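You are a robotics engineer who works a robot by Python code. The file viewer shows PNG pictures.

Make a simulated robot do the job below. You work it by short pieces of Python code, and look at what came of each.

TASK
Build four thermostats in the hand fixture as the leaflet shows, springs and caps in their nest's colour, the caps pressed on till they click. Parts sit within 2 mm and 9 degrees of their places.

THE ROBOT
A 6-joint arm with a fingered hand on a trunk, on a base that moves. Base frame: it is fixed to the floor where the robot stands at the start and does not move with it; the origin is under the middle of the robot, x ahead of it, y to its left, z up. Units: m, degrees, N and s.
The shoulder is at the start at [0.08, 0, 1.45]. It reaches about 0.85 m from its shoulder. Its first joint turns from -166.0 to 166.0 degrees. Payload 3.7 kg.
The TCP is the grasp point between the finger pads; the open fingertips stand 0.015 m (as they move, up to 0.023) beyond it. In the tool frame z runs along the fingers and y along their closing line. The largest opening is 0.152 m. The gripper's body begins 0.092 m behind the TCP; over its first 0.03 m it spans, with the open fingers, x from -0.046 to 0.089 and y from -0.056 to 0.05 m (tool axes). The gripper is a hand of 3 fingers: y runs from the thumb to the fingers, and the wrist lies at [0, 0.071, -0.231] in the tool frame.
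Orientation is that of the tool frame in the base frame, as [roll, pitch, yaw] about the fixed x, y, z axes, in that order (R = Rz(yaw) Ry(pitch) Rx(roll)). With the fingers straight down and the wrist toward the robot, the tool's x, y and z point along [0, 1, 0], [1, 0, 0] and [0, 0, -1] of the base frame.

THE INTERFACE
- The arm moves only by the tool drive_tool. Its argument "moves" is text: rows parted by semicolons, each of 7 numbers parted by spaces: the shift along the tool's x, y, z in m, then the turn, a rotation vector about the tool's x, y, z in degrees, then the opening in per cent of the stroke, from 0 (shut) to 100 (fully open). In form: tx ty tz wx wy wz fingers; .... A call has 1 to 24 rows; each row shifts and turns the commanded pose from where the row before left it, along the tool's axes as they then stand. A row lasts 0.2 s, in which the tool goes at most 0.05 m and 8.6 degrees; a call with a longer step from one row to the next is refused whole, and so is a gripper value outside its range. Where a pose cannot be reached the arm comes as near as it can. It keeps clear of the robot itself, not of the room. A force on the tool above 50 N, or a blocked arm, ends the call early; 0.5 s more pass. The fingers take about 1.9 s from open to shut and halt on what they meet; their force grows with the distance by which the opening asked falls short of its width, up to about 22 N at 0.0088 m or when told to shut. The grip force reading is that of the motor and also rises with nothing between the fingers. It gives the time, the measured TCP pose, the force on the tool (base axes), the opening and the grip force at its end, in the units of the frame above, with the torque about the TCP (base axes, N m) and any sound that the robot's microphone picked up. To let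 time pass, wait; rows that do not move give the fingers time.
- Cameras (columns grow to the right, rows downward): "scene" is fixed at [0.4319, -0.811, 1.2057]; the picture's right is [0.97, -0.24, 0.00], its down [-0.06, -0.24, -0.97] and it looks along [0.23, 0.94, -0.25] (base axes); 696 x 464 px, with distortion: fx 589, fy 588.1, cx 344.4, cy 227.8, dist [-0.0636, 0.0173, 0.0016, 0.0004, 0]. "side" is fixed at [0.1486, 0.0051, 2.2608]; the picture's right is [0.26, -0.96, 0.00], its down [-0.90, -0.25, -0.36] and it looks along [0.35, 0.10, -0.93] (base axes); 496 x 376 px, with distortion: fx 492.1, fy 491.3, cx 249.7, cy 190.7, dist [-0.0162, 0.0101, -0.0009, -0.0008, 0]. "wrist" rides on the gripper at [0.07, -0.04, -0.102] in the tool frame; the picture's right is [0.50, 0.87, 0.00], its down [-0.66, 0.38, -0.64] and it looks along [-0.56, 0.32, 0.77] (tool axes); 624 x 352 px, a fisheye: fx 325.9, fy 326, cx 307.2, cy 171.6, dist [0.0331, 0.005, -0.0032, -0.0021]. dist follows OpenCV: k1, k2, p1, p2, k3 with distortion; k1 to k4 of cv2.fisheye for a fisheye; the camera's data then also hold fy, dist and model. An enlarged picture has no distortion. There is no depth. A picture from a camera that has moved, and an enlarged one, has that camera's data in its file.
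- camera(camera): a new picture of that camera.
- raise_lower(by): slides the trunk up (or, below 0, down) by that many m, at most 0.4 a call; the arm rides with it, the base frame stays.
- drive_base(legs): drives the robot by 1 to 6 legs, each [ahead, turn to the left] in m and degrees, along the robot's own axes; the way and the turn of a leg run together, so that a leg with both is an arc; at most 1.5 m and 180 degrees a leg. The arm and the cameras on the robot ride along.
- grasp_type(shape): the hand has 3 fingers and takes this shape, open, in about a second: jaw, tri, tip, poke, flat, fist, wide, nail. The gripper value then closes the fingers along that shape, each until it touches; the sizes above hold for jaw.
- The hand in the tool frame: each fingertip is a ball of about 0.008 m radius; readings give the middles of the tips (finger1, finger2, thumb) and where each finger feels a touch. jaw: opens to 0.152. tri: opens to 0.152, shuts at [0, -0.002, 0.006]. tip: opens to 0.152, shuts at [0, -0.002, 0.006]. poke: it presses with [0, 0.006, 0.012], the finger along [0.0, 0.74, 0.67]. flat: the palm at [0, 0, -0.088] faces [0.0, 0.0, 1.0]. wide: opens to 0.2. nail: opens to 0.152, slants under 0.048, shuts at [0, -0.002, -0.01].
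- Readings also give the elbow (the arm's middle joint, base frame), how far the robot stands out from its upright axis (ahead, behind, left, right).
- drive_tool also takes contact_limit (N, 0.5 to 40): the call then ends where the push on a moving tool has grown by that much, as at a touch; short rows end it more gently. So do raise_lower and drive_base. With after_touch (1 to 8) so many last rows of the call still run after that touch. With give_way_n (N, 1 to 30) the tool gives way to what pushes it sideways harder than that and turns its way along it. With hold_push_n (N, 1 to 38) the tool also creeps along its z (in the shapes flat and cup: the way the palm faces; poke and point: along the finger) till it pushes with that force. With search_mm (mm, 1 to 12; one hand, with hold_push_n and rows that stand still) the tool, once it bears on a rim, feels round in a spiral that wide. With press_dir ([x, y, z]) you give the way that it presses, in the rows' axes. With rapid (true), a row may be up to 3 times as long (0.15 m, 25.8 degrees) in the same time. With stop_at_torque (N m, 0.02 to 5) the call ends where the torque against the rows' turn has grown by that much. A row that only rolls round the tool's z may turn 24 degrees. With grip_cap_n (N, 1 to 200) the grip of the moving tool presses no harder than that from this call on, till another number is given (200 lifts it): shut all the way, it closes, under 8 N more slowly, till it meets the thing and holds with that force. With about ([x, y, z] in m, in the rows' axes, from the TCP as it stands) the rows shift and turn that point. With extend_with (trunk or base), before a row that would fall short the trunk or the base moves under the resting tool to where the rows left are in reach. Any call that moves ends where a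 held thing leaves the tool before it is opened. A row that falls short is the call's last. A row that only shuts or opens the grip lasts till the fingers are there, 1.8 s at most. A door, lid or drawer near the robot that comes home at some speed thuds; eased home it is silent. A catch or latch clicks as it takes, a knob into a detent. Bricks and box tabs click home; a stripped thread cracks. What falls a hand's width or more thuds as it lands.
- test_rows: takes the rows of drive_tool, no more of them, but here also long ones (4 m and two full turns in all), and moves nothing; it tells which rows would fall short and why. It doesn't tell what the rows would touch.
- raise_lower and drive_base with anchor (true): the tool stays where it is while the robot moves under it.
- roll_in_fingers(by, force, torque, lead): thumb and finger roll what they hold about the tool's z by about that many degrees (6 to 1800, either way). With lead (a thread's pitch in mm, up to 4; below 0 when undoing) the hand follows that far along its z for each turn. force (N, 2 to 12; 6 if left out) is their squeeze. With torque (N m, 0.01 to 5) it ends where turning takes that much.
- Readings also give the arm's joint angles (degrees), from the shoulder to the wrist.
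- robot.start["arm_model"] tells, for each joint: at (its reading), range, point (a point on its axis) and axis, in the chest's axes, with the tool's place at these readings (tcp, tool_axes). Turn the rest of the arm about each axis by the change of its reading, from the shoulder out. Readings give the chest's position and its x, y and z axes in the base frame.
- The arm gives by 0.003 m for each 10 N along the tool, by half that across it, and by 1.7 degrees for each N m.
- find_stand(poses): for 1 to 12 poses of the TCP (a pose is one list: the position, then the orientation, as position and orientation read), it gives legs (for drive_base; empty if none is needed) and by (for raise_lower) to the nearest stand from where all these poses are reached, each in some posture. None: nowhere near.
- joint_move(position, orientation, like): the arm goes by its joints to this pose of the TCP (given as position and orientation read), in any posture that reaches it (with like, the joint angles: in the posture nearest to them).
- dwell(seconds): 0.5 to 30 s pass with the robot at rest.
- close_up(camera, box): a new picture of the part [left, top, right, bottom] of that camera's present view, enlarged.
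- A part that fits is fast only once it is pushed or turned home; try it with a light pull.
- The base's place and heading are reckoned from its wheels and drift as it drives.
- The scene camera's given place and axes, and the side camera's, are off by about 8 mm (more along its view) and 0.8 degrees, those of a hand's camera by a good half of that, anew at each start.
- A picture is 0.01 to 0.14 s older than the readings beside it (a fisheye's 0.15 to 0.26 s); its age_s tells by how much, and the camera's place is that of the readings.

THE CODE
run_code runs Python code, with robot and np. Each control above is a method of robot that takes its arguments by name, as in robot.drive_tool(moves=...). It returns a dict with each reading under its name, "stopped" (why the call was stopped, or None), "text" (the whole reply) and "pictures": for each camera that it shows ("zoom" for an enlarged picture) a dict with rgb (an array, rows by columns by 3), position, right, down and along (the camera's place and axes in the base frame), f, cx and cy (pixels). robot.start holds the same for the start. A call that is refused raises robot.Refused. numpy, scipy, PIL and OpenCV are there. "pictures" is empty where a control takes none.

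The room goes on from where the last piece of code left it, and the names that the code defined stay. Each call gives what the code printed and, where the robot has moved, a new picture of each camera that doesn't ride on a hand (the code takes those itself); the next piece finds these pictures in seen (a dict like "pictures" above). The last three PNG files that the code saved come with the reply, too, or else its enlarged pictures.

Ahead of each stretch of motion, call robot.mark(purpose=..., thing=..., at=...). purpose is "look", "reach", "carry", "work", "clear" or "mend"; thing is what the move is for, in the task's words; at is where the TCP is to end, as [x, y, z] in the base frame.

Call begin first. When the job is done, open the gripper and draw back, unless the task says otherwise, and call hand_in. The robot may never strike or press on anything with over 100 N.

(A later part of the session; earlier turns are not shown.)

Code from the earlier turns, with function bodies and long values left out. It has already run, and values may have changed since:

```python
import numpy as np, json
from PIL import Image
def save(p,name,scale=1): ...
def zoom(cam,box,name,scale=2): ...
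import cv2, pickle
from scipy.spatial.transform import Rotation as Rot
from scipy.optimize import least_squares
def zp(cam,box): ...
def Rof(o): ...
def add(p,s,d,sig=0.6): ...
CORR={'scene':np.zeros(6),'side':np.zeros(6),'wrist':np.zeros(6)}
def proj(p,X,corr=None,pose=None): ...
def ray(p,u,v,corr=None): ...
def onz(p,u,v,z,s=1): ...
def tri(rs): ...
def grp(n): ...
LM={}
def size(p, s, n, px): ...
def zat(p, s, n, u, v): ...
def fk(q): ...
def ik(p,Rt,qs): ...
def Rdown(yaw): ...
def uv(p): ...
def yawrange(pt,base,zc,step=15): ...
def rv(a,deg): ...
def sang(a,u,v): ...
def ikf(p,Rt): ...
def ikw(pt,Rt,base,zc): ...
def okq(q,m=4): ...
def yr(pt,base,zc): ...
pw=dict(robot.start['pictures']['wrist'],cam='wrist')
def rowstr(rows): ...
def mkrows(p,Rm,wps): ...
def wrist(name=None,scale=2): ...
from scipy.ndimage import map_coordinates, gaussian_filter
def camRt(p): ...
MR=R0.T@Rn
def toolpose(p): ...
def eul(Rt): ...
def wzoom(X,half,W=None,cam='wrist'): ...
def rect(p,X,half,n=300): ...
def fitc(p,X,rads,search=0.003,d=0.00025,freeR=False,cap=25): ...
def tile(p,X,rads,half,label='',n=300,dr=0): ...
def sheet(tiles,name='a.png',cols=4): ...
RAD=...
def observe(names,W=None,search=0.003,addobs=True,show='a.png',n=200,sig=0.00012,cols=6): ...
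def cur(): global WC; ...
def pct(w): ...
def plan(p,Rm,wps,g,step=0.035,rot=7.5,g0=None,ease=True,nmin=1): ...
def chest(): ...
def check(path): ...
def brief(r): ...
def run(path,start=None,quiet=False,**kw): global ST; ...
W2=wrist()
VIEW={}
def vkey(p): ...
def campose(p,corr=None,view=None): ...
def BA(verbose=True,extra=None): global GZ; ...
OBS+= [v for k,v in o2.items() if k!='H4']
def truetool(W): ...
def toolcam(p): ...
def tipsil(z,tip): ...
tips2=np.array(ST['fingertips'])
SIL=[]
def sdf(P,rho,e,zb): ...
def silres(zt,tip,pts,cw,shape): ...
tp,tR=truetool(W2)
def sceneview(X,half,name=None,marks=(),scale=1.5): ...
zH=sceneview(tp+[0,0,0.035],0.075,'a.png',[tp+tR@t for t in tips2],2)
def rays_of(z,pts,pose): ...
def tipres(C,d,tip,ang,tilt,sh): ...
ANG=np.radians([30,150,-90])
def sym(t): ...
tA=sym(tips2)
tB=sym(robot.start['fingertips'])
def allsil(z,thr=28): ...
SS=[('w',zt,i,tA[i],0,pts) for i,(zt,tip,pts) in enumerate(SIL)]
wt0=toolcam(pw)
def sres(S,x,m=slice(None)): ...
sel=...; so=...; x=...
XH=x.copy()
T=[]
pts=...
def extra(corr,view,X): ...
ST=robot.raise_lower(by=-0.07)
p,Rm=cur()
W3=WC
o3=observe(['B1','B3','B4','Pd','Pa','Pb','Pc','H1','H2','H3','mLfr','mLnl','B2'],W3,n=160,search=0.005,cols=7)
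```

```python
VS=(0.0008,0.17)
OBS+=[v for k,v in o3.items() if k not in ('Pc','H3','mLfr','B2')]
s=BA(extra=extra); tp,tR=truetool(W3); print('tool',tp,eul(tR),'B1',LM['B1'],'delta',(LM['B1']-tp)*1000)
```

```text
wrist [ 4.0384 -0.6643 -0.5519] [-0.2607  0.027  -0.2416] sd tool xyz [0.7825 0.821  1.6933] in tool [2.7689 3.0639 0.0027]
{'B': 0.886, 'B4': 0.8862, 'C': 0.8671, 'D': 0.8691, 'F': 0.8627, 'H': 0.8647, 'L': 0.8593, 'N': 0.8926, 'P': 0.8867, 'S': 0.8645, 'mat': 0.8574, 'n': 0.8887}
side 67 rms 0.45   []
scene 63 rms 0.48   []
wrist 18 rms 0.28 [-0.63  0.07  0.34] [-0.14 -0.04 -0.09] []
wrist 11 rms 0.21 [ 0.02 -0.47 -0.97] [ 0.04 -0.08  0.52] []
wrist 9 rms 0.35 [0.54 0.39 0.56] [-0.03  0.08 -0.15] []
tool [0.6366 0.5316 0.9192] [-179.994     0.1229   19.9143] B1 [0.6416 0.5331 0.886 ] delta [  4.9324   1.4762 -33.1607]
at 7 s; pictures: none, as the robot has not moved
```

```python
def pnp(obs,W,verbose=True):
    k=vkey(W); obs=list(obs)
    def f(v):
        out=[(proj(o[0],LM[o[1]],pose=campose(o[0],None,{k:v}))-[o[2],o[3]])/o[4] for o in obs]
        return np.concatenate(out+[v[:3]/VS[0],v[3:]/np.radians(VS[1])])
    s=least_squares(f,np.zeros(6),loss='cauchy',f_scale=1.5,x_scale=1e-3); VIEW[k]=s.x; e=np.linalg.norm(s.fun[:-6].reshape(-1,2),axis=1)
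    if verbose: print('view',(s.x[:3]*1000).round(2),np.degrees(s.x[3:]).round(2),{o[1]:round(float(a),1) for o,a in zip(obs,e)})
    return truetool(W)
G=pct(0.060)
tg=np.r_[LM['B1'][:2],0.881]
robot.mark(purpose='reach',thing='thermostat body (first)',at=list(tg))
path=plan(tp,tR,[(np.r_[LM['B1'][:2],0.903],20),(tg,20)],G,step=0.012); print(len(path),check(path))
r=run(path,start=(tp,tR)); print(r['position'],r['orientation'])
W4=WC; save(W4,'b.png',1.5)
o4=observe(['B1','B3','B4','Pd','Pa','Pb','H1','H2','mLnl','B2'],W4,n=140,search=0.004,cols=10)
tp,tR=pnp(o4.values(),W4); print(tp,eul(tR),(LM['B1']-tp)*1000)
```

```text
5 []
t: 8.1 | contact_force: [0.2, -0.1, -0.7] | wrist_torque: [0.01, -0.01, 0.01] | grip_width: 0.0587 | grip_force: 0.1 | fingertips: [[0.0331, 0.019, 0.0063], [-0.0332, 0.0185, 0.0073], [-0.0003, -0.0386, 0.0062]] | joint angles: [-61.8, 46.1, 0.0, 38.5, 33.6, -60.2, 121.1] | joints allow a turn about the tool's z of: [30.0, -10.0] | trunk travel left (down, up): [-0.74, 0.1]
pose [0.6426 0.5322 0.881 ] [180.     0.08  20.01] err mm [ 1.01 -0.87  0.  ]
[0.6427, 0.5321, 0.8793] [179.9, 0.1, 20.0]
B1 du,dv mm [ 0.92 -0.25] score 46.4 dr 0.00
B3 du,dv mm [ 1.67 -0.41] score 40.4 dr 0.00
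B4 du,dv mm [1.88 0.3 ] score 36.1 dr 0.35
Pd du,dv mm [ 1.07 -0.02] score 22.3 dr 0.05
Pa du,dv mm [ 2.59 -0.71] score 22.7 dr -0.10
Pb du,dv mm [ 2.41 -0.1 ] score 23.4 dr 0.00
H1 du,dv mm [ 2.5  -0.67] score 23.4 dr 0.00
H2 du,dv mm [ 2.79 -0.23] score 22.2 dr -0.05
mLnl du,dv mm [ 1.7  -4.49] score 1.1 dr -0.05
B2 du,dv mm [1.19 0.35] score 16.7 dr -0.05
view [-0.66  0.26  0.6 ] [-0.02  0.08 -0.1 ] {'B1': 0.6, 'B3': 0.7, 'B4': 0.8, 'Pd': 0.1, 'Pa': 0.7, 'Pb': 0.3, 'H1': 1.3, 'H2': 1.9, 'mLnl': 26.4, 'B2': 0.7}
[0.6419 0.5325 0.8816] [-179.9913    0.1572   19.916 ] [-0.3499  0.608   4.4353]
at 8 s; pictures: scene, side, b.png, a.png
```

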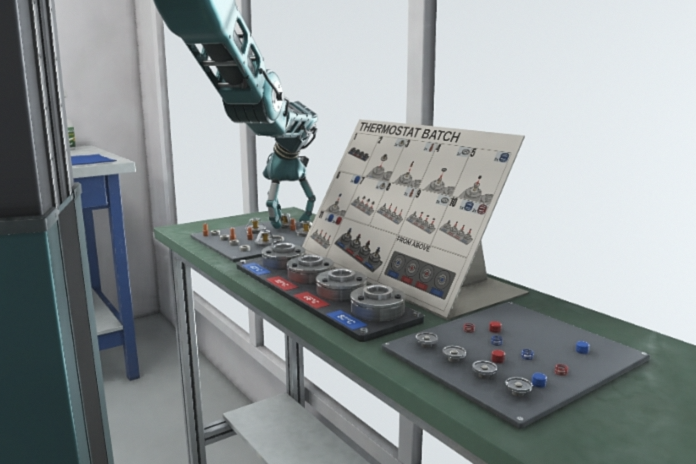

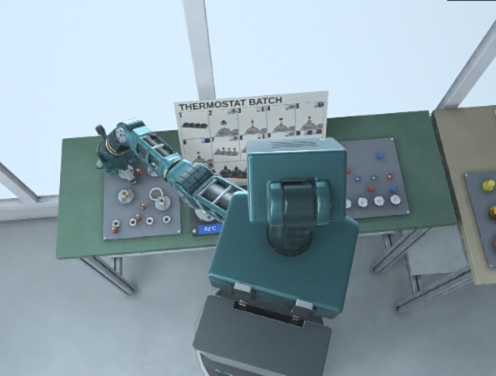

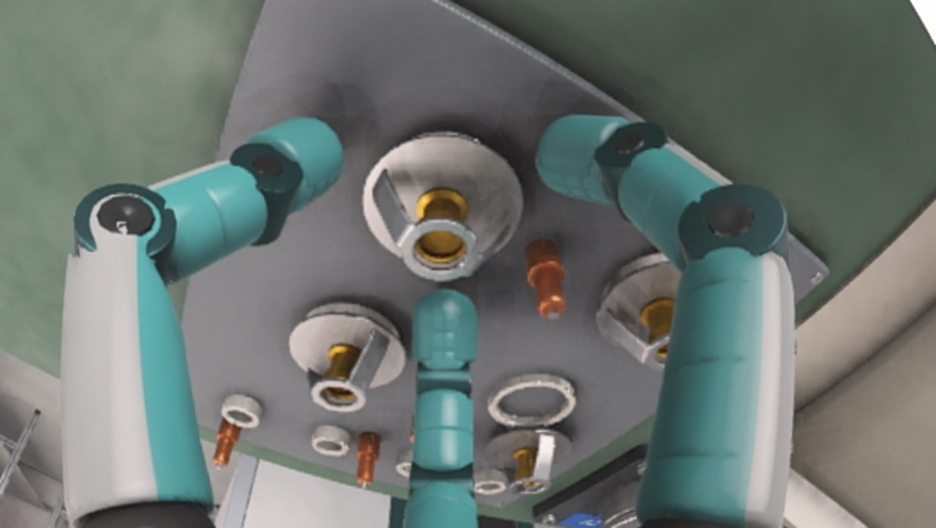

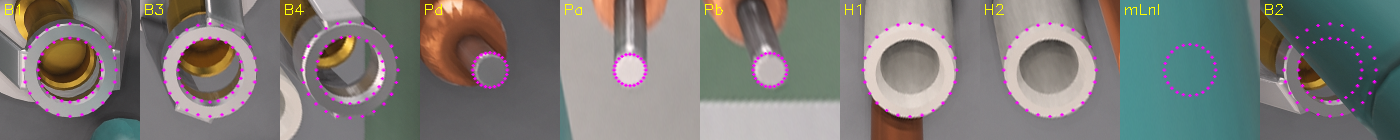

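```python
robot.mark(purpose='reach',thing='thermostat body (first)',at=[LM['B1'][0],LM['B1'][1],0.874])
e=np.array([-0.0003,0.0005,0]); path=[(tp+e*min(1,(k+1)/3)-[0,0,0.001*(k+1)],tR,G) for k in range(13)]
r=run(path,start=(tp,tR),contact_limit=2.5); print(r['position'],r['stopped'])
W5=WC
o5=observe(['B1','B3','B4','Pd','Pa','Pb','H1','H2'],W5,n=140,search=0.004,cols=10,show=None)
tp,tR=pnp(o5.values(),W5); print(tp,eul(tR),(LM['B1']-tp)*1000)
z=sceneview(LM['B1']-[0,0,0.005],0.055,'a.png',[tp+tR@t for t in np.array(r['fingertips'])],1.5)
```

```text
t: 10.3 | contact_force: [0.2, 0.3, 0.0] | wrist_torque: [0.02, 0.01, 0.0] | grip_width: 0.061 | grip_force: 0.0 | fingertips: [[0.0328, 0.0191, 0.006], [-0.0334, 0.0187, 0.0063], [-0.0003, -0.0386, 0.0062]] | joint angles: [-61.9, 46.6, 0.0, 36.1, 34.2, -58.5, 120.0] | joints allow a turn about the tool's z of: [30.0, -10.0] | trunk travel left (down, up): [-0.742, 0.098] | stopped in row 9: the force on the tool changed by as much as was asked; the commanded pose now lies on the row's line, as far along as the tool got
pose [0.6412 0.5324 0.8751] [-179.93    0.04   20.  ] err mm [-0.43 -0.6   6.5 ]
[0.6426, 0.5328, 0.8737] stopped in row 9: the force on the tool changed by as much as was asked; the commanded pose now lies on the row's line, as far along as the tool got
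B1 du,dv mm [-1.32 -1.11] score 41.2 dr 0.05
B3 du,dv mm [-2.16 -1.27] score 38.3 dr 0.05
B4 du,dv mm [-1.41 -1.99] score 33.5 dr -0.05
Pd du,dv mm [-1.17 -1.68] score 21.3 dr 0.10
Pa du,dv mm [-3.15 -0.83] score 21.7 dr -0.05
Pb du,dv mm [3.89 0.45] score 18.8 dr 0.15
H1 du,dv mm [-1.9  -0.79] score 23.3 dr 0.15
H2 du,dv mm [-1.49 -1.09] score 22.5 dr 0.15
view [-0.13  0.48 -1.48] [-0.24  0.13 -0.11] {'B1': 0.5, 'B3': 1.0, 'B4': 0.3, 'Pd': 0.1, 'Pa': 1.4, 'Pb': 19.5, 'H1': 1.0, 'H2': 0.9}
[0.6411 0.5328 0.8736] [179.8859   0.2409  19.8848] [ 0.5115  0.2295 12.4159]
at 10 s; pictures: scene, side, a.png
```

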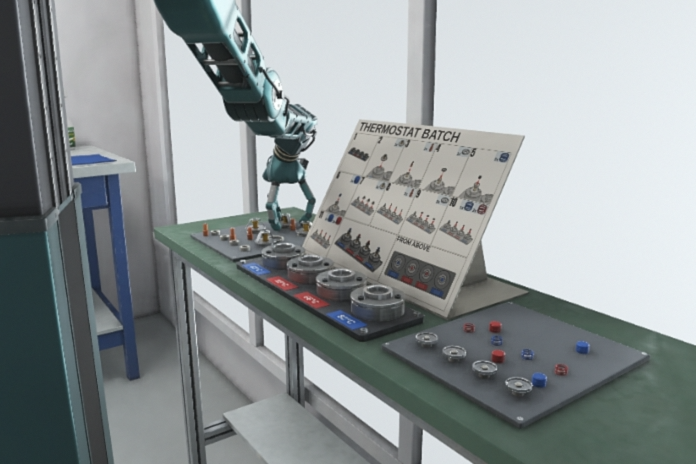

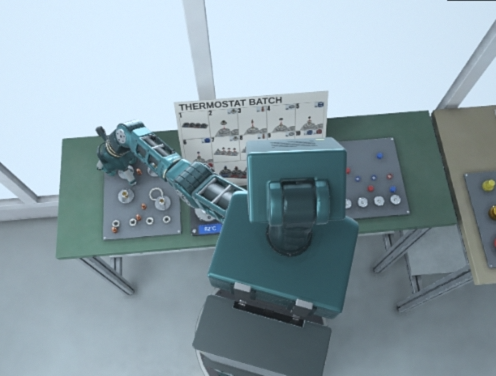

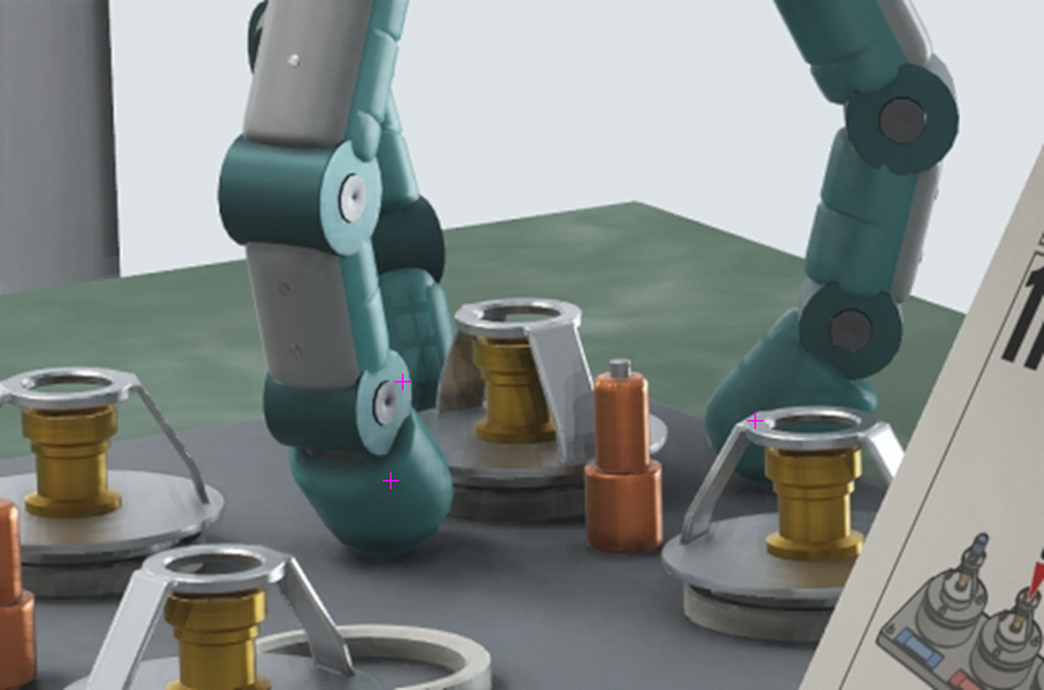

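```python
def grip(g=0,cap=None,n=1,**kw):
    global ST
    if cap: kw['grip_cap_n']=cap
    ST=robot.drive_tool(moves=rowstr([[0,0,0,0,0,0,g]]*n),**kw); brief(ST); return ST
def circ(t):
    t=np.array(t); A=2*(t[1:,:2]-t[0,:2]); b=(t[1:,:2]**2).sum(1)-(t[0,:2]**2).sum(); c=np.linalg.solve(A,b); return c,np.linalg.norm(t[0,:2]-c)
r=grip(0,7,n=2); print(circ(r['fingertips']))
p,Rm=cur(); W6=WC; save(W6,'b.png',1.5)
o6=observe(['B1','B3','B4','Pd','Pa','Pb','H1','H2'],W6,n=140,search=0.004,cols=10)
tp,tR=pnp([v for k,v in o6.items() if k!='B1'],W6); print(tp,eul(tR))
v=o6['B1']; X=onz(v[0],v[2],v[3],LM['B1'][2]); print('B1 moved',(X-LM['B1'])*1000,'in tool',tR.T@(X-tp)*1000)
```

```text
t: 11.8 | contact_force: [0.7, 0.2, 0.1] | mean force: [0.16, -0.26, 0.44] | wrist_torque: [0.0, 0.0, 0.0] | grip_width: 0.0424 | grip_force: 7.5 | fingertips: [[0.0259, 0.0151, 0.0061], [-0.0257, 0.0148, 0.0056], [-0.0001, -0.0288, 0.0063]] | touch: [[0.0194, 0.0122, 0.0077], [-0.0199, 0.0124, 0.0076], [-0.0004, -0.0231, 0.0065]] | joint angles: [-61.9, 46.6, 0.0, 36.1, 34.2, -58.5, 119.9] | joints allow a turn about the tool's z of: [30.0, -10.0] | trunk travel left (down, up): [-0.742, 0.098]
(array([0.0002, 0.0007]), np.float64(0.029483092881463984))
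B1 du,dv mm [-1.01 -0.78] score 45.6 dr 0.15
B3 du,dv mm [-2.11 -1.31] score 38.5 dr 0.10
B4 du,dv mm [-1.52 -2.12] score 33.0 dr -0.05
Pd du,dv mm [5.34 2.53] score 23.4 dr -0.80
Pa du,dv mm [ 3.91 -2.79] score 15.8 dr 0.10
Pb du,dv mm [3.8  0.36] score 18.2 dr 0.15
H1 du,dv mm [-1.95 -0.87] score 23.2 dr 0.15
H2 du,dv mm [-1.56 -1.18] score 21.8 dr 0.15
view [-0.67  0.77 -1.66] [-0.27  0.15  0.05] {'B3': 2.0, 'B4': 0.8, 'Pd': 65.2, 'Pa': 28.6, 'Pb': 19.0, 'H1': 0.3, 'H2': 0.3}
[0.6404 0.533  0.8737] [179.9032   0.2529  20.0484]
B1 moved [-0.2957  0.833   0.    ] in tool [  1.0493  -0.5315 -12.3401]
at 12 s; pictures: scene, side, b.png, a.png
```

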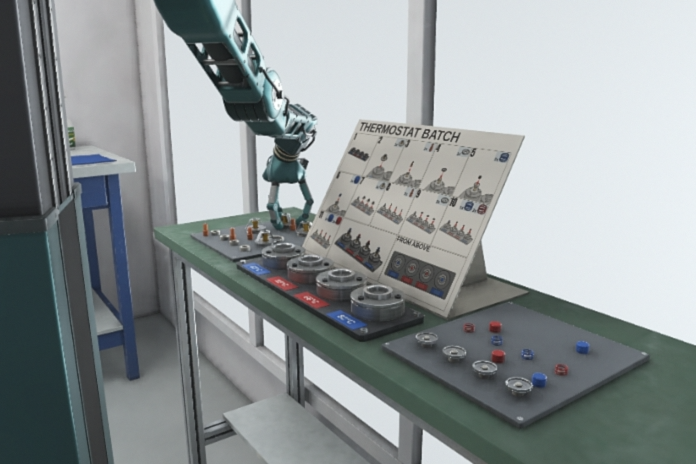

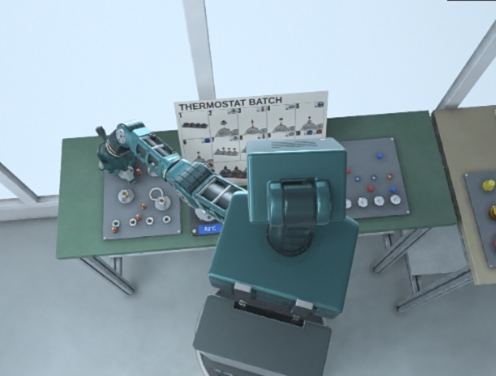

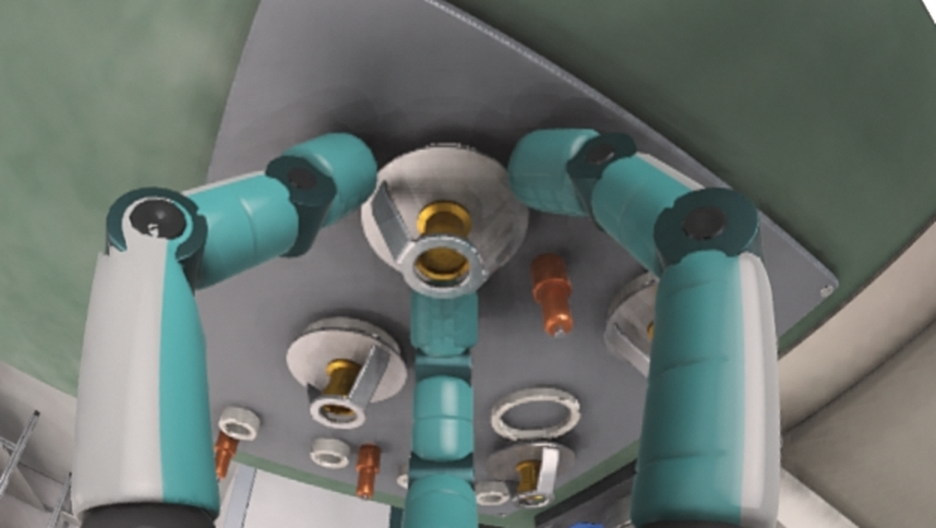

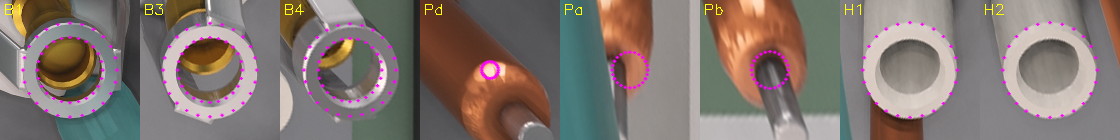

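```python
def toolpic(z):
    q=toolcam(z); q['position']=q['position']+np.array([10.,10,10])*0; return q
def inhand(zt_guess,rads,half,search=0.002,c0=(0,0),W=None,freeR=False,label=''):
    W=W or wrist(); tp_,tR_=truetool(W); X=np.array([c0[0],c0[1],zt_guess])
    z=wzoom(tp_+tR_@X,half+0.004,W); zt=toolcam(z)
    Xf,sc,dr=fitc(zt,X,[(r_[0],-r_[1],r_[2]) if isinstance(r_,tuple) else r_ for r_ in rads],search=search,freeR=freeR)
    print(label,'in tool mm',(Xf*1000).round(2),'score %.1f dr %.2f'%(sc,dr*1000))
    im=z['rgb'].copy(); th=np.radians(np.arange(0,360,10))
    for r_ in rads:
        r0,dz=(r_[0],r_[1]) if isinstance(r_,tuple) else (r_,0)
        for q in proj(zt,Xf+np.c_[(r0+dr)*np.cos(th),(r0+dr)*np.sin(th),-dz+0*th]): cv2.circle(im,(int(q[0]*16),int(q[1]*16)),20,(255,0,255),-1,cv2.LINE_AA,4)
    return Xf,im
Xa,_=inhand(-0.0124,RAD['B'],0.012,freeR=True,label='ring'); Xb,_=inhand(0.0088,[0.023],0.026,freeR=True,label='flange')
VIEW[vkey(W6)]=VIEW[vkey(W5)].copy(); tp,tR=truetool(W6)
robot.mark(purpose='carry',thing='thermostat body (first)',at=[LM['N1'][0],LM['N1'][1],0.903])
path=[(tp+[0,0,dz],tR,0) for dz in (0.003,0.008,0.016,0.028,0.04,0.05)]
r=run(path,start=(tp,tR))
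Xa,i1=inhand(-0.0124,RAD['B'],0.012,freeR=True,label='ring'); Xb,i2=inhand(0.0088,[0.023],0.026,freeR=True,label='flange')
sheet([cv2.resize(i,(400,400)) for i in (i1,i2)])
```

```text
ring in tool mm [  1.09  -0.58 -12.4 ] score 45.6 dr 0.00
flange in tool mm [ 0.29 -0.67  8.8 ] score 15.2 dr 0.20
t: 13.3 | contact_force: [-0.3, 0.8, -0.4] | wrist_torque: [0.01, 0.01, -0.01] | grip_width: 0.0417 | grip_force: 7.3 | fingertips: [[0.0253, 0.0148, 0.0059], [-0.0247, 0.0144, 0.0059], [0.0005, -0.0253, 0.0049]] | touch: [[0.0196, 0.012, 0.0056], [-0.0196, 0.0119, 0.0058], [0.0, -0.0209, 0.0083]] | joint angles: [-61.9, 43.9, 0.0, 52.7, 30.6, -70.3, 128.2] | joints allow a turn about the tool's z of: [30.0, -30.0] | trunk travel left (down, up): [-0.742, 0.098]
pose [0.6411 0.5315 0.9263] [-179.97    0.01   19.99] err mm [ 0.19 -1.19  2.42]
ring in tool mm [ -0.32  -2.19 -12.4 ] score 19.9 dr 0.20
flange in tool mm [ 1.76 -0.37  8.8 ] score 10.5 dr 0.05
at 13 s; pictures: scene, side, a.png
```

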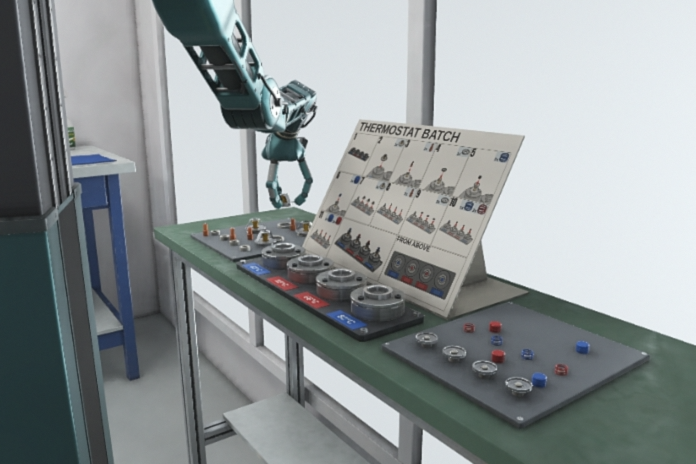

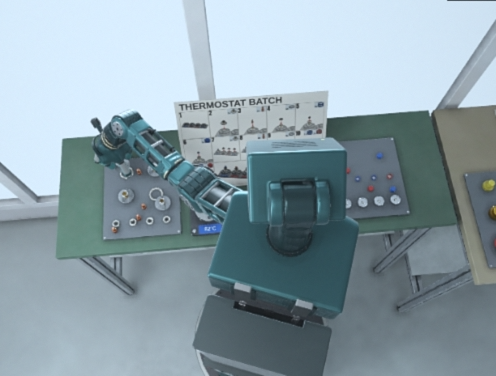

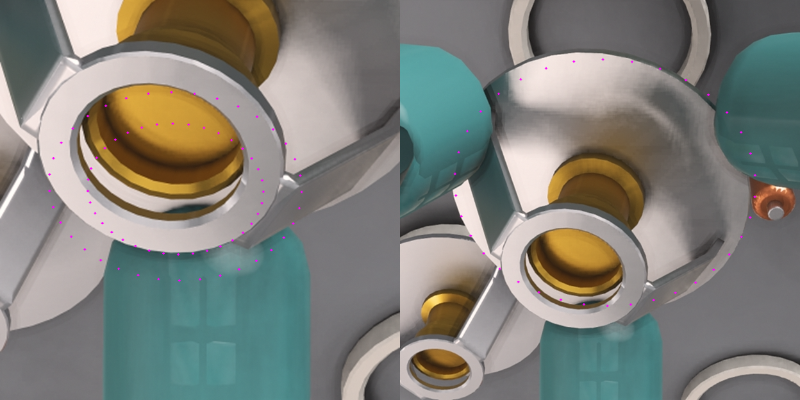

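```python
W7=wrist(); save(W7,'b.png',1.5)
o7=observe(['B3','B4','Pd','H1','H2','B2','mLfr'],W7,show=None,search=0.004); tp,tR=pnp(o7.values(),W7); print(tp,eul(tR))
z=sceneview(tp,0.05,'a.png',[tp+tR@t for t in np.array(ST['fingertips'])],1.6)
```

```text
B3 du,dv mm [-2.56 -1.57] score 43.5 dr 0.25
B4 du,dv mm [-2.82 -3.83] score 35.2 dr 0.10
Pd du,dv mm [-0.95 -2.24] score 23.6 dr 0.05
H1 du,dv mm [-3.34 -0.97] score 23.3 dr 0.20
H2 du,dv mm [-3.13 -1.82] score 23.0 dr 0.20
B2 du,dv mm [-1.   -3.42] score 25.0 dr 0.00
mLfr du,dv mm [ 0.53 -4.37] score 22.5 dr 0.10
view [-0.68  0.32 -3.14] [-0.02  0.17 -0.12] {'B3': 0.7, 'B4': 0.7, 'Pd': 0.6, 'H1': 0.5, 'H2': 0.3, 'B2': 1.6, 'mLfr': 0.5}
[0.6405 0.5318 0.9232] [-179.9293    0.1803   19.8621]
at 13 s; pictures: b.png, a.png
```

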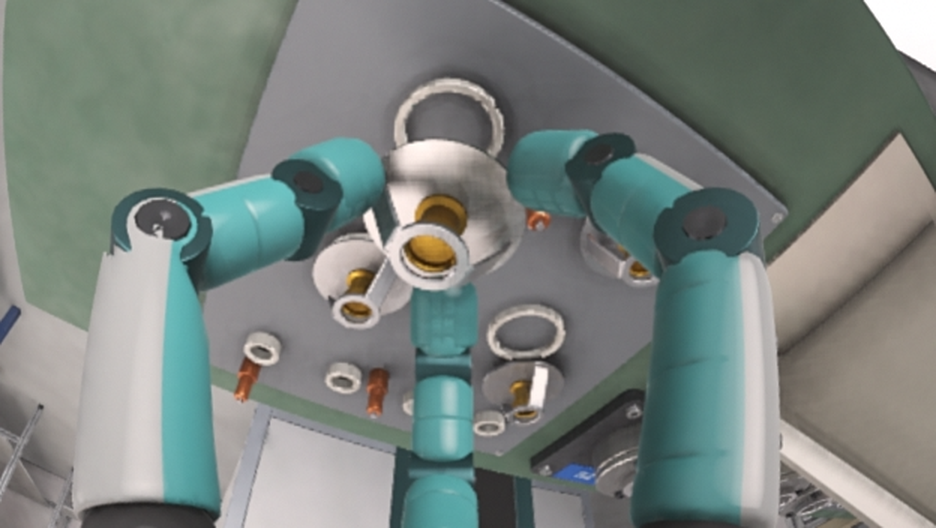

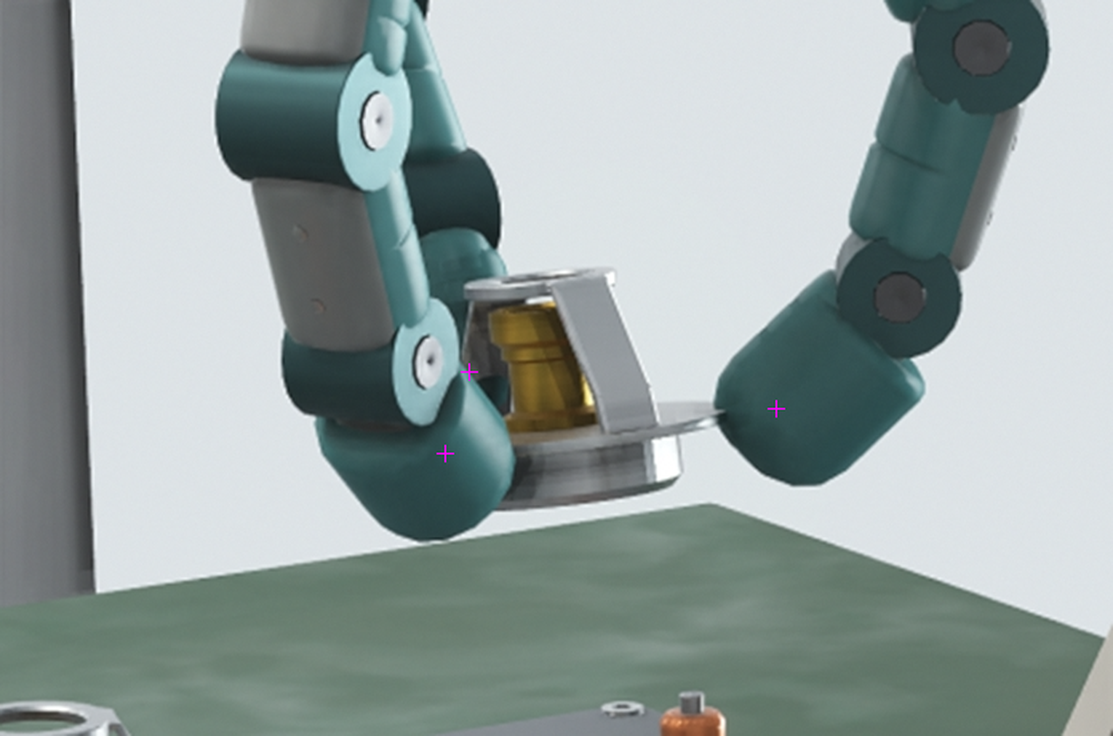

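```python
VS=(0.0013,0.17)
def edgefit(views,circles,x0,steps=(0.0008,0.0004,0.0002),cap=25,free=(0,1,2,3,4)):
    """views: list of (pic,pose); circles: (r,h,which views); x=(x,y,z,rx,ry) in world"""
    imgs=[gaussian_filter(v[0]['rgb'].astype(np.float32),(0.8,0.8,0)) for v in views]; th=np.linspace(0,2*np.pi,180,endpoint=False); e=np.c_[np.cos(th),np.sin(th),0*th]
    def sc(x,d):
        Rb=Rot.from_rotvec([x[3],x[4],0]).as_matrix(); s=0
        for (r_,h,vs) in circles:
            for i in vs:
                z,pose=views[i]; P=x[:3]+(e*r_+[0,0,h])@Rb.T; q=proj(z,P,pose=pose); t=np.roll(q,-1,0)-np.roll(q,1,0); n=np.c_[t[:,1],-t[:,0]]/np.linalg.norm(t,axis=1)[:,None]
                dp=max(1.0,d*z['f']/np.linalg.norm(x[:3]-pose[0])); a=(q+n*dp).astype(np.float32)[None]; b=(q-n*dp).astype(np.float32)[None]
                g=np.linalg.norm(cv2.remap(imgs[i],a[...,0],a[...,1],cv2.INTER_LINEAR,borderMode=1)-cv2.remap(imgs[i],b[...,0],b[...,1],cv2.INTER_LINEAR,borderMode=1),axis=-1)/1.7
                s+=(cap*np.tanh(g/cap)).mean()
        return s
    x=np.array(x0,float); S=np.array([1e-3,1e-3,1e-3,0.04,0.04]); free=list(free); rng=np.random.default_rng(0)
    for d in steps:
        mu=x.copy(); sg=S*d/0.0006
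        for it in range(8):
            X=np.tile(mu,(120,1)); X[:,free]+=rng.normal(size=(120,len(free)))*sg[free]; v=np.array([sc(a,d) for a in X]); el=X[np.argsort(-v)[:15]]; mu=el.mean(0); sg=0.5*sg+0.5*el.std(0)
        x=mu
    return x,sc(x,steps[-1])
def overlay(views,circles,x,size=520):
    T=[]; th=np.radians(np.arange(0,360,8)); e=np.c_[np.cos(th),np.sin(th),0*th]; Rb=Rot.from_rotvec([x[3],x[4],0]).as_matrix()
    for i,(z,pose) in enumerate(views):
        im=z['rgb'].copy()
        for r_,h,vs in circles:
            for q in proj(z,x[:3]+(e*r_+[0,0,h])@Rb.T,pose=pose): cv2.circle(im,(int(q[0]*16),int(q[1]*16)),18,(255,0,255) if i in vs else (255,255,0),-1,cv2.LINE_AA,4)
        T.append(cv2.resize(im,(int(im.shape[1]*size/im.shape[0]),size),interpolation=cv2.INTER_AREA))
    return T
def hsheet(T,name='a.png'): Image.fromarray(np.hstack(T)).save(name)
BC=[(0.010,0.0212,(0,1)),(0.0069,0.0212,(0,)),(0.023,0,(0,1)),(0.0155,-0.008,(1,))]
def bodyviews(X,W):
    zw=wzoom(X+[0,0,0.008],0.032,W); zc=wzoom(X+[0,0,0.006],0.028,cam='scene'); return [(zw,campose(zw)),(zc,campose(zc))]
X0=tp+tR@[0,0.0005,0.008]; vw=bodyviews(X0,W7); ax=tR@np.array([-1,0,0.])
x,sc=edgefit(vw,BC,np.r_[X0,ax[:2]*np.radians(11)]); print(x,sc,'tilt',np.degrees(np.hypot(x[3],x[4])),'in tool',tR.T@(x[:3]-tp)*1000)
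hsheet(overlay(vw,BC,x))
```

```text
[ 0.641   0.5331  0.9131 -0.166  -0.0419] 90.46239 tilt 9.810877685192136 in tool [ 0.9235 -0.9924 10.0184]
at 13 s; pictures: a.png
```

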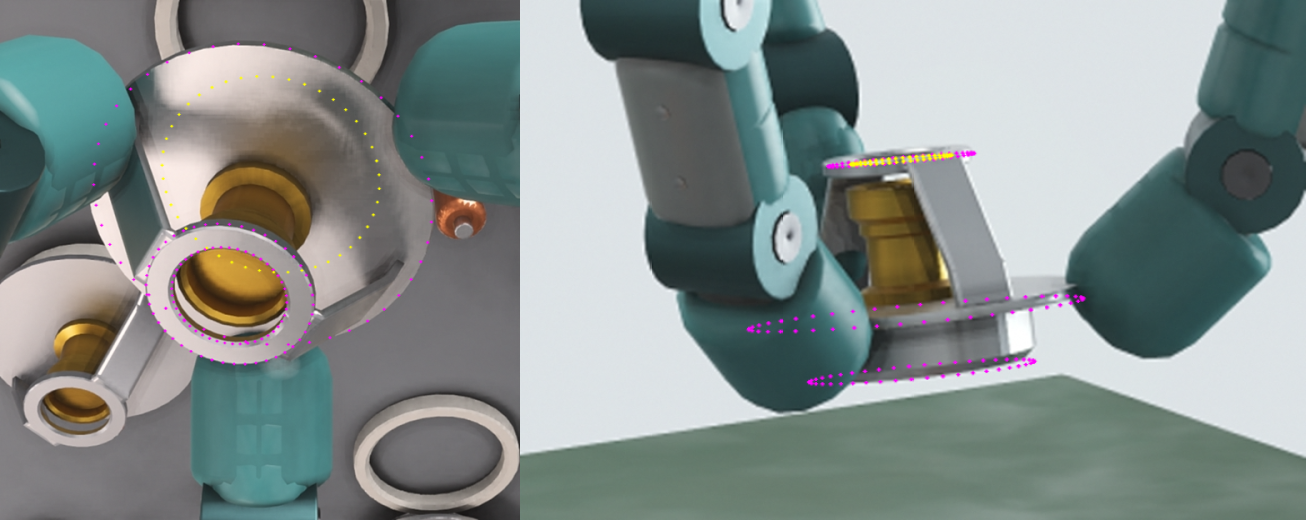

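```python
best=[]
for rx,ry in [(-5,-5),(-3,-4),(-7,-6),(-4,-7)]:
    x,sc=edgefit(vw,BC,np.r_[0.6405,0.5325,0.9148,np.radians([rx,ry])],steps=(0.0005,0.0003,0.0002)); best.append((sc,x)); print(x[:3],np.degrees(x[3:]),sc)
sc,x=max(best,key=lambda a:a[0]); print('in tool',tR.T@(x[:3]-tp)*1000)
hsheet(overlay(vw,BC,x))
```

```text
[0.6401 0.5318 0.9141] [-6.6634 -3.8079] 62.182083
[0.6402 0.5319 0.9141] [-6.6019 -3.8337] 62.29545
[0.6412 0.533  0.9132] [-9.6744 -2.9467] 92.803055
[0.6402 0.5319 0.9141] [-6.5602 -3.8606] 62.40123
in tool [ 1.1092 -0.8713  9.9938]
at 13 s; pictures: a.png
```

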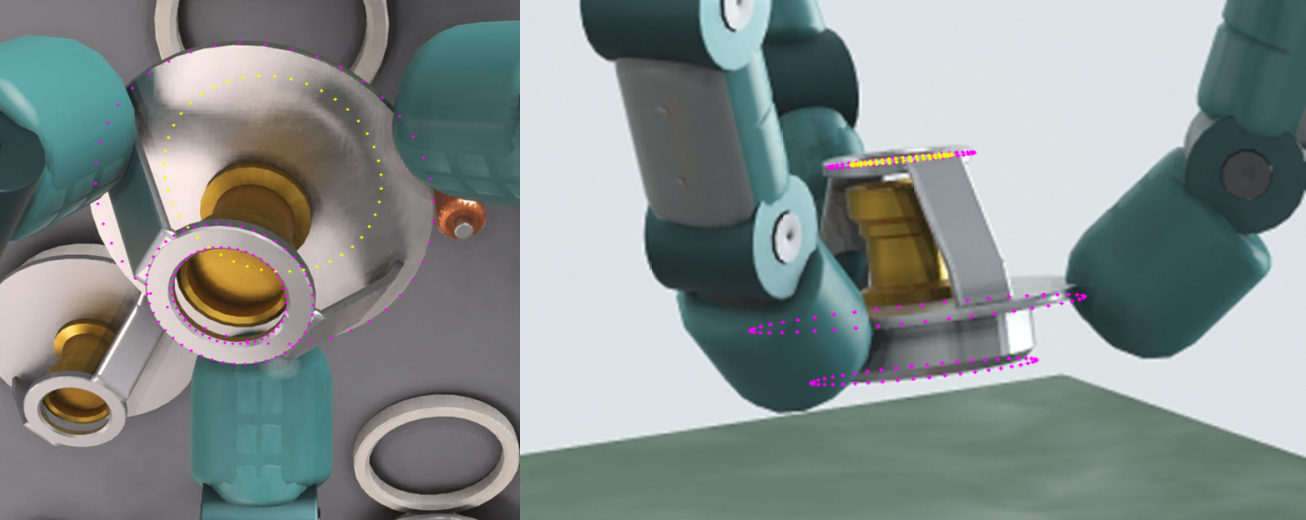

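```python
def profile(z,X,half=0.026,z0=-0.033,z1=0.006,ppm=16000):
    C,_=campose(z); d=X-C; d[2]=0; d/=np.linalg.norm(d); rt=np.array([d[1],-d[0],0])
    a=np.arange(-half,half,1/ppm); b=np.arange(z1,z0,-1/ppm); A,B=np.meshgrid(a,b); q=proj(z,X+A[...,None]*rt+B[...,None]*np.array([0,0,1.])).astype(np.float32)
    im=cv2.remap(z['rgb'],q[...,0],q[...,1],cv2.INTER_CUBIC)
    for k in range(int(np.ceil(z0*1000)),int(z1*1000)+1):
        y=int((z1-k/1000)*ppm); cv2.line(im,(0,y),(14 if k%5==0 else 6,y),(255,255,0),1)
        if k%5==0: cv2.putText(im,str(k),(16,y+4),0,0.4,(255,255,0),1)
    for k in range(-int(half*1000),int(half*1000)+1):
        xx=int((k/1000+half)*ppm); cv2.line(im,(xx,im.shape[0]),(xx,im.shape[0]-(14 if k%5==0 else 6)),(255,255,0),1)
    return im
zc=wzoom(LM['B4']-[0,0,0.014],0.028,cam='scene'); i1=profile(zc,LM['B4'])
zw=wzoom(LM['B3']-[0,0,0.015],0.036,W7); i2=rect(zw,LM['B3']-[0,0,0.0212],0.03,i1.shape[0]); n=i1.shape[0]; cv2.circle(i2,(n//2,n//2),int(0.023/0.03*n/2),(255,0,255),1)
hsheet([i1,i2])
```

```text
at 13 s; pictures: a.png
```

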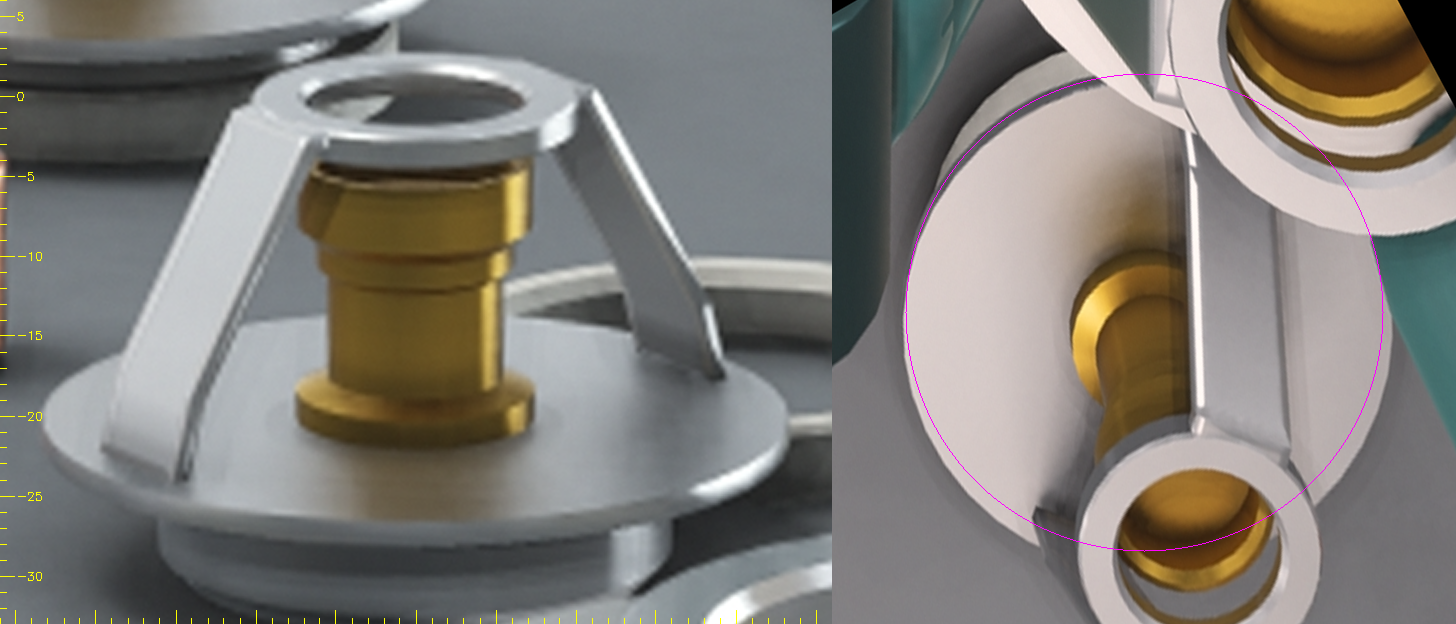

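```python
BC=[(0.0101,0.020,(0,1)),(0.0069,0.020,(0,)),(0.0231,0,(0,1)),(0.0231,-0.0015,(0,1)),(0.0075,0.0,(0,)),(0.0157,-0.0086,(1,))]
best=[]
for rx,ry in [(-5,-5),(-8,-4),(-7,-6),(-10,-3)]:
    x,sc=edgefit(vw,BC,np.r_[0.6408,0.5328,0.9145,np.radians([rx,ry])],steps=(0.0006,0.0003,0.0002)); best.append((sc,x)); print(x[:3],np.degrees(x[3:]),sc)
sc,x=max(best,key=lambda a:a[0]); print('in tool',tR.T@(x[:3]-tp)*1000)
hsheet(overlay(vw,BC,x))
```

```text
[0.6412 0.5336 0.9144] [-8.8246 -2.9792] 119.86779
[0.6412 0.5337 0.9144] [-8.7644 -2.9881] 119.80699
[0.6411 0.5336 0.9143] [-9.0472 -3.1072] 120.86273
[0.6411 0.5337 0.9149] [-9.9057 -0.9996] 117.849014
in tool [ 1.2582 -1.4064  8.8297]
at 13 s; pictures: a.png
```

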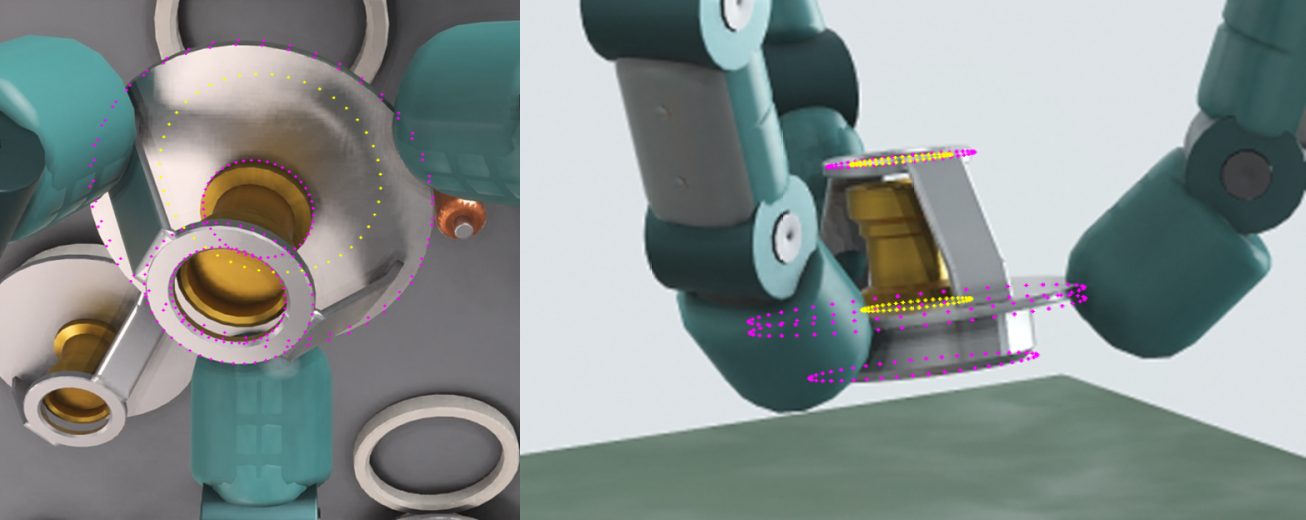

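```python
Rb=Rot.from_rotvec(np.radians([-7.5,-3.5,0])).as_matrix(); Xb=np.array([0.6408,0.5330,0.9145])
b_t=tR.T@(Xb-tp); Rb_t=tR.T@Rb
Rn=Rot.from_euler('z',1.4,degrees=True).as_matrix()@Rb.T@tR
def tcp_for(Xf,Rn,b_t): return np.asarray(Xf)-Rn@b_t
h1=tcp_for(np.r_[LM['N1'][:2],0.922],Rn,b_t); h2=tcp_for(np.r_[LM['N1'][:2],0.910],Rn,b_t)
path=plan(tp,tR,[(tp+(h1-tp)*0.1+[0,0,0.005],tR),(h1,Rn),(h2,Rn)],0,step=0.025); print(len(path),check(path),h2)
robot.mark(purpose='carry',thing='thermostat body (first)',at=list(h2))
r=run(path,start=(tp,tR)); W8=WC; save(W8,'b.png',1.5)
```

```text
14 [] [0.5913 0.2471 0.9184]
t: 14.4 | contact_force: [-0.1, -0.6, -0.2] | wrist_torque: [0.01, 0.0, -0.01] | grip_width: 0.025 | grip_force: 0.1 | fingertips: [[0.0176, 0.009, 0.0063], [-0.0169, 0.0103, 0.0062], [0.0002, -0.0213, 0.006]] | joint angles: [-60.8, 37.8, 0.0, 65.6, 30.1, -76.4, 130.6] | joints allow a turn about the tool's z of: [30.0, -50.0] | trunk travel left (down, up): [-0.742, 0.098] | stopped in row 4: the held thing left the tool; the commanded pose is now the measured one
pose [0.6371 0.5058 0.9294] [-179.82   -0.21   19.93] err mm [ 45.8  258.66  10.98]
at 15 s; pictures: scene, side, b.png
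```

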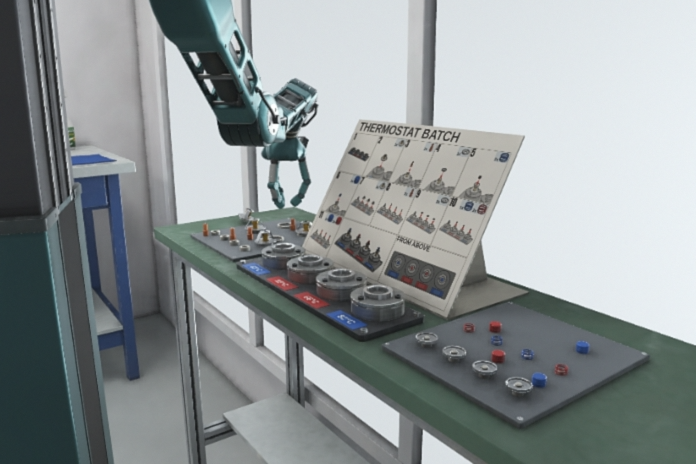

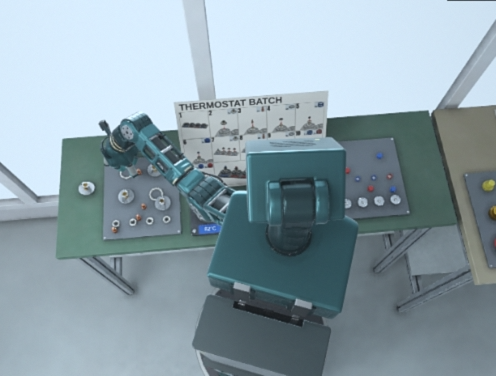

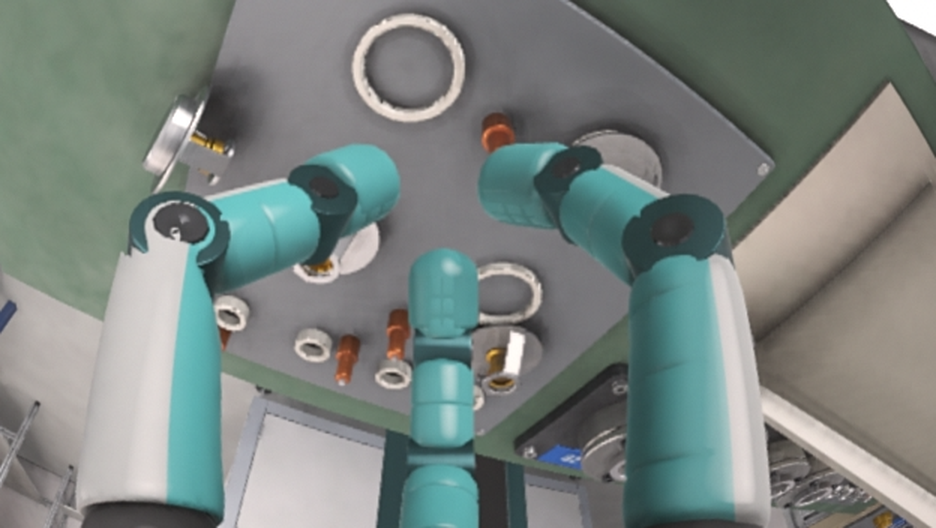

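```python
a=zp('side',[66,168,110,205]); b=zp('scene',[222,196,274,232]); c=zp('side',[70,150,188,245])
save(a,'a.png',1.5); save(b,'b.png',1.3); save(c,'c.png',2); ZA,ZB=a,b
```

```text
at 15 s; pictures: a.png, b.png, c.png
```

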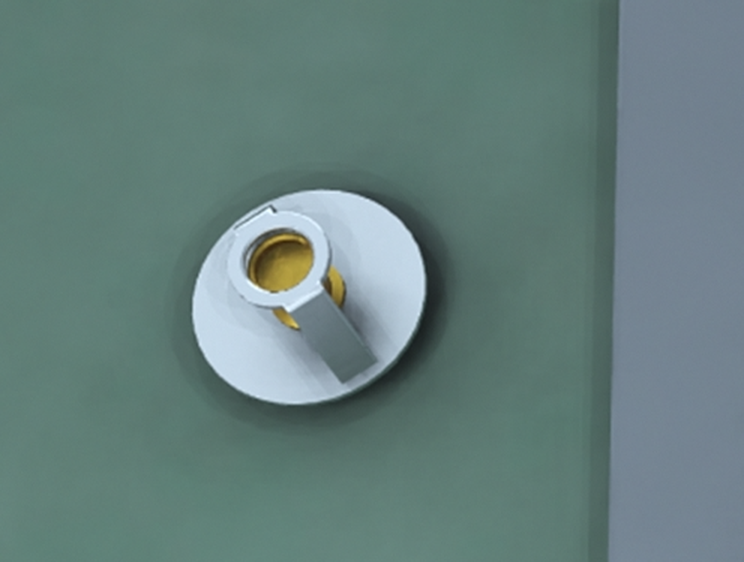

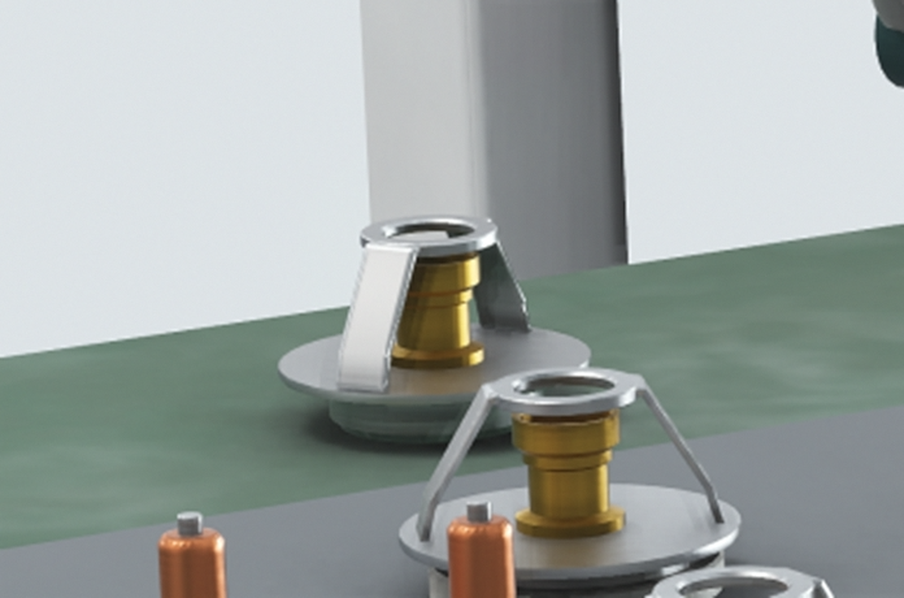

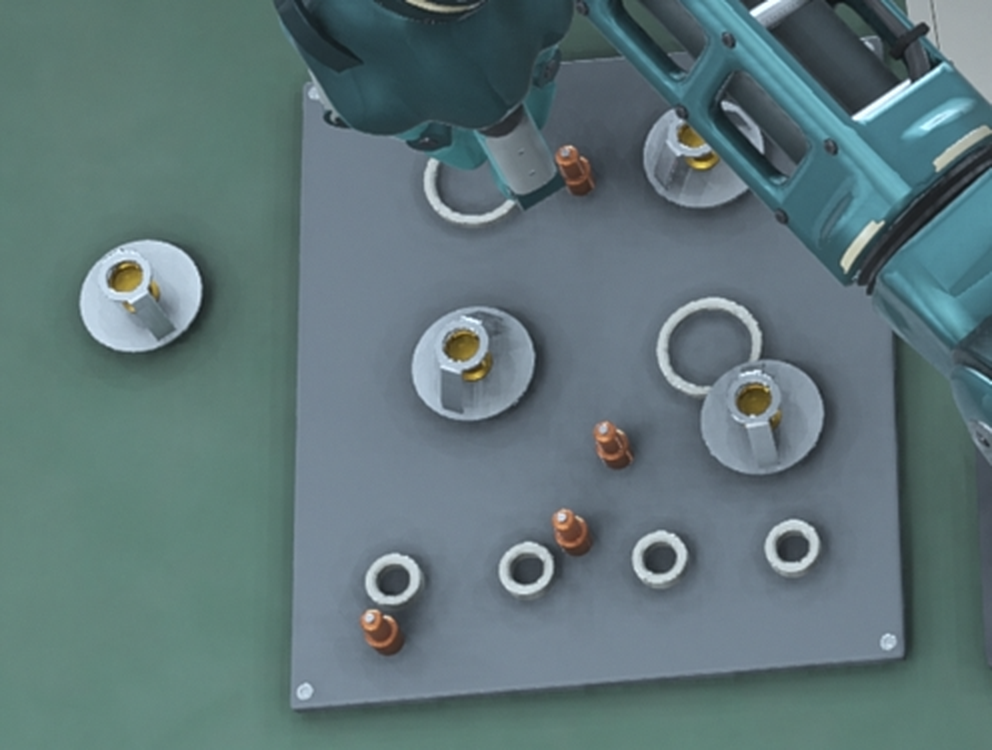

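```python
X=tri([ray(ZA,(281+.5)/1.5-.5,(258+.5)/1.5-.5),ray(ZB,(429+.5)/1.3-.5,(232+.5)/1.3-.5)]); print(X,uv(X))
OBS[:]=[o for o in OBS]; LM['Bx']=X.copy()
A=onz(ZA,360,373,X[2]-0.02,1.5); d=X-A; print('strap dir',np.degrees(np.arctan2(d[1],d[0]))%180)
A=onz(ZA,304,298,X[2],1.5); B=onz(ZA,254,217,X[2],1.5); d=B-A; print('strap dir',np.degrees(np.arctan2(d[1],d[0]))%180)
b,zc=chest()
for zc_ in (1.38,1.35,1.32,1.29): print(zc_,yr(np.r_[X[:2],0.882],b,zc_),yr(np.r_[X[:2],0.93],b,zc_),yr(np.r_[LM['N1'][:2],0.92],b,zc_),yr(np.r_[LM['N1'][:2],0.945],b,zc_))
```

```text
[0.5604 0.6416 0.878 ] [0.7495 0.405  0.878 ]
strap dir 50.38314603809155
strap dir 50.20128464080461
1.38 None None (-20, 35) (-20, 25)
1.35 None None (-20, 25) (-20, 15)
1.32 None None (-20, 15) (-15, 0)
1.29 None (0, 10) (-15, -5) None
at 15 s; pictures: none, as the robot has not moved
```

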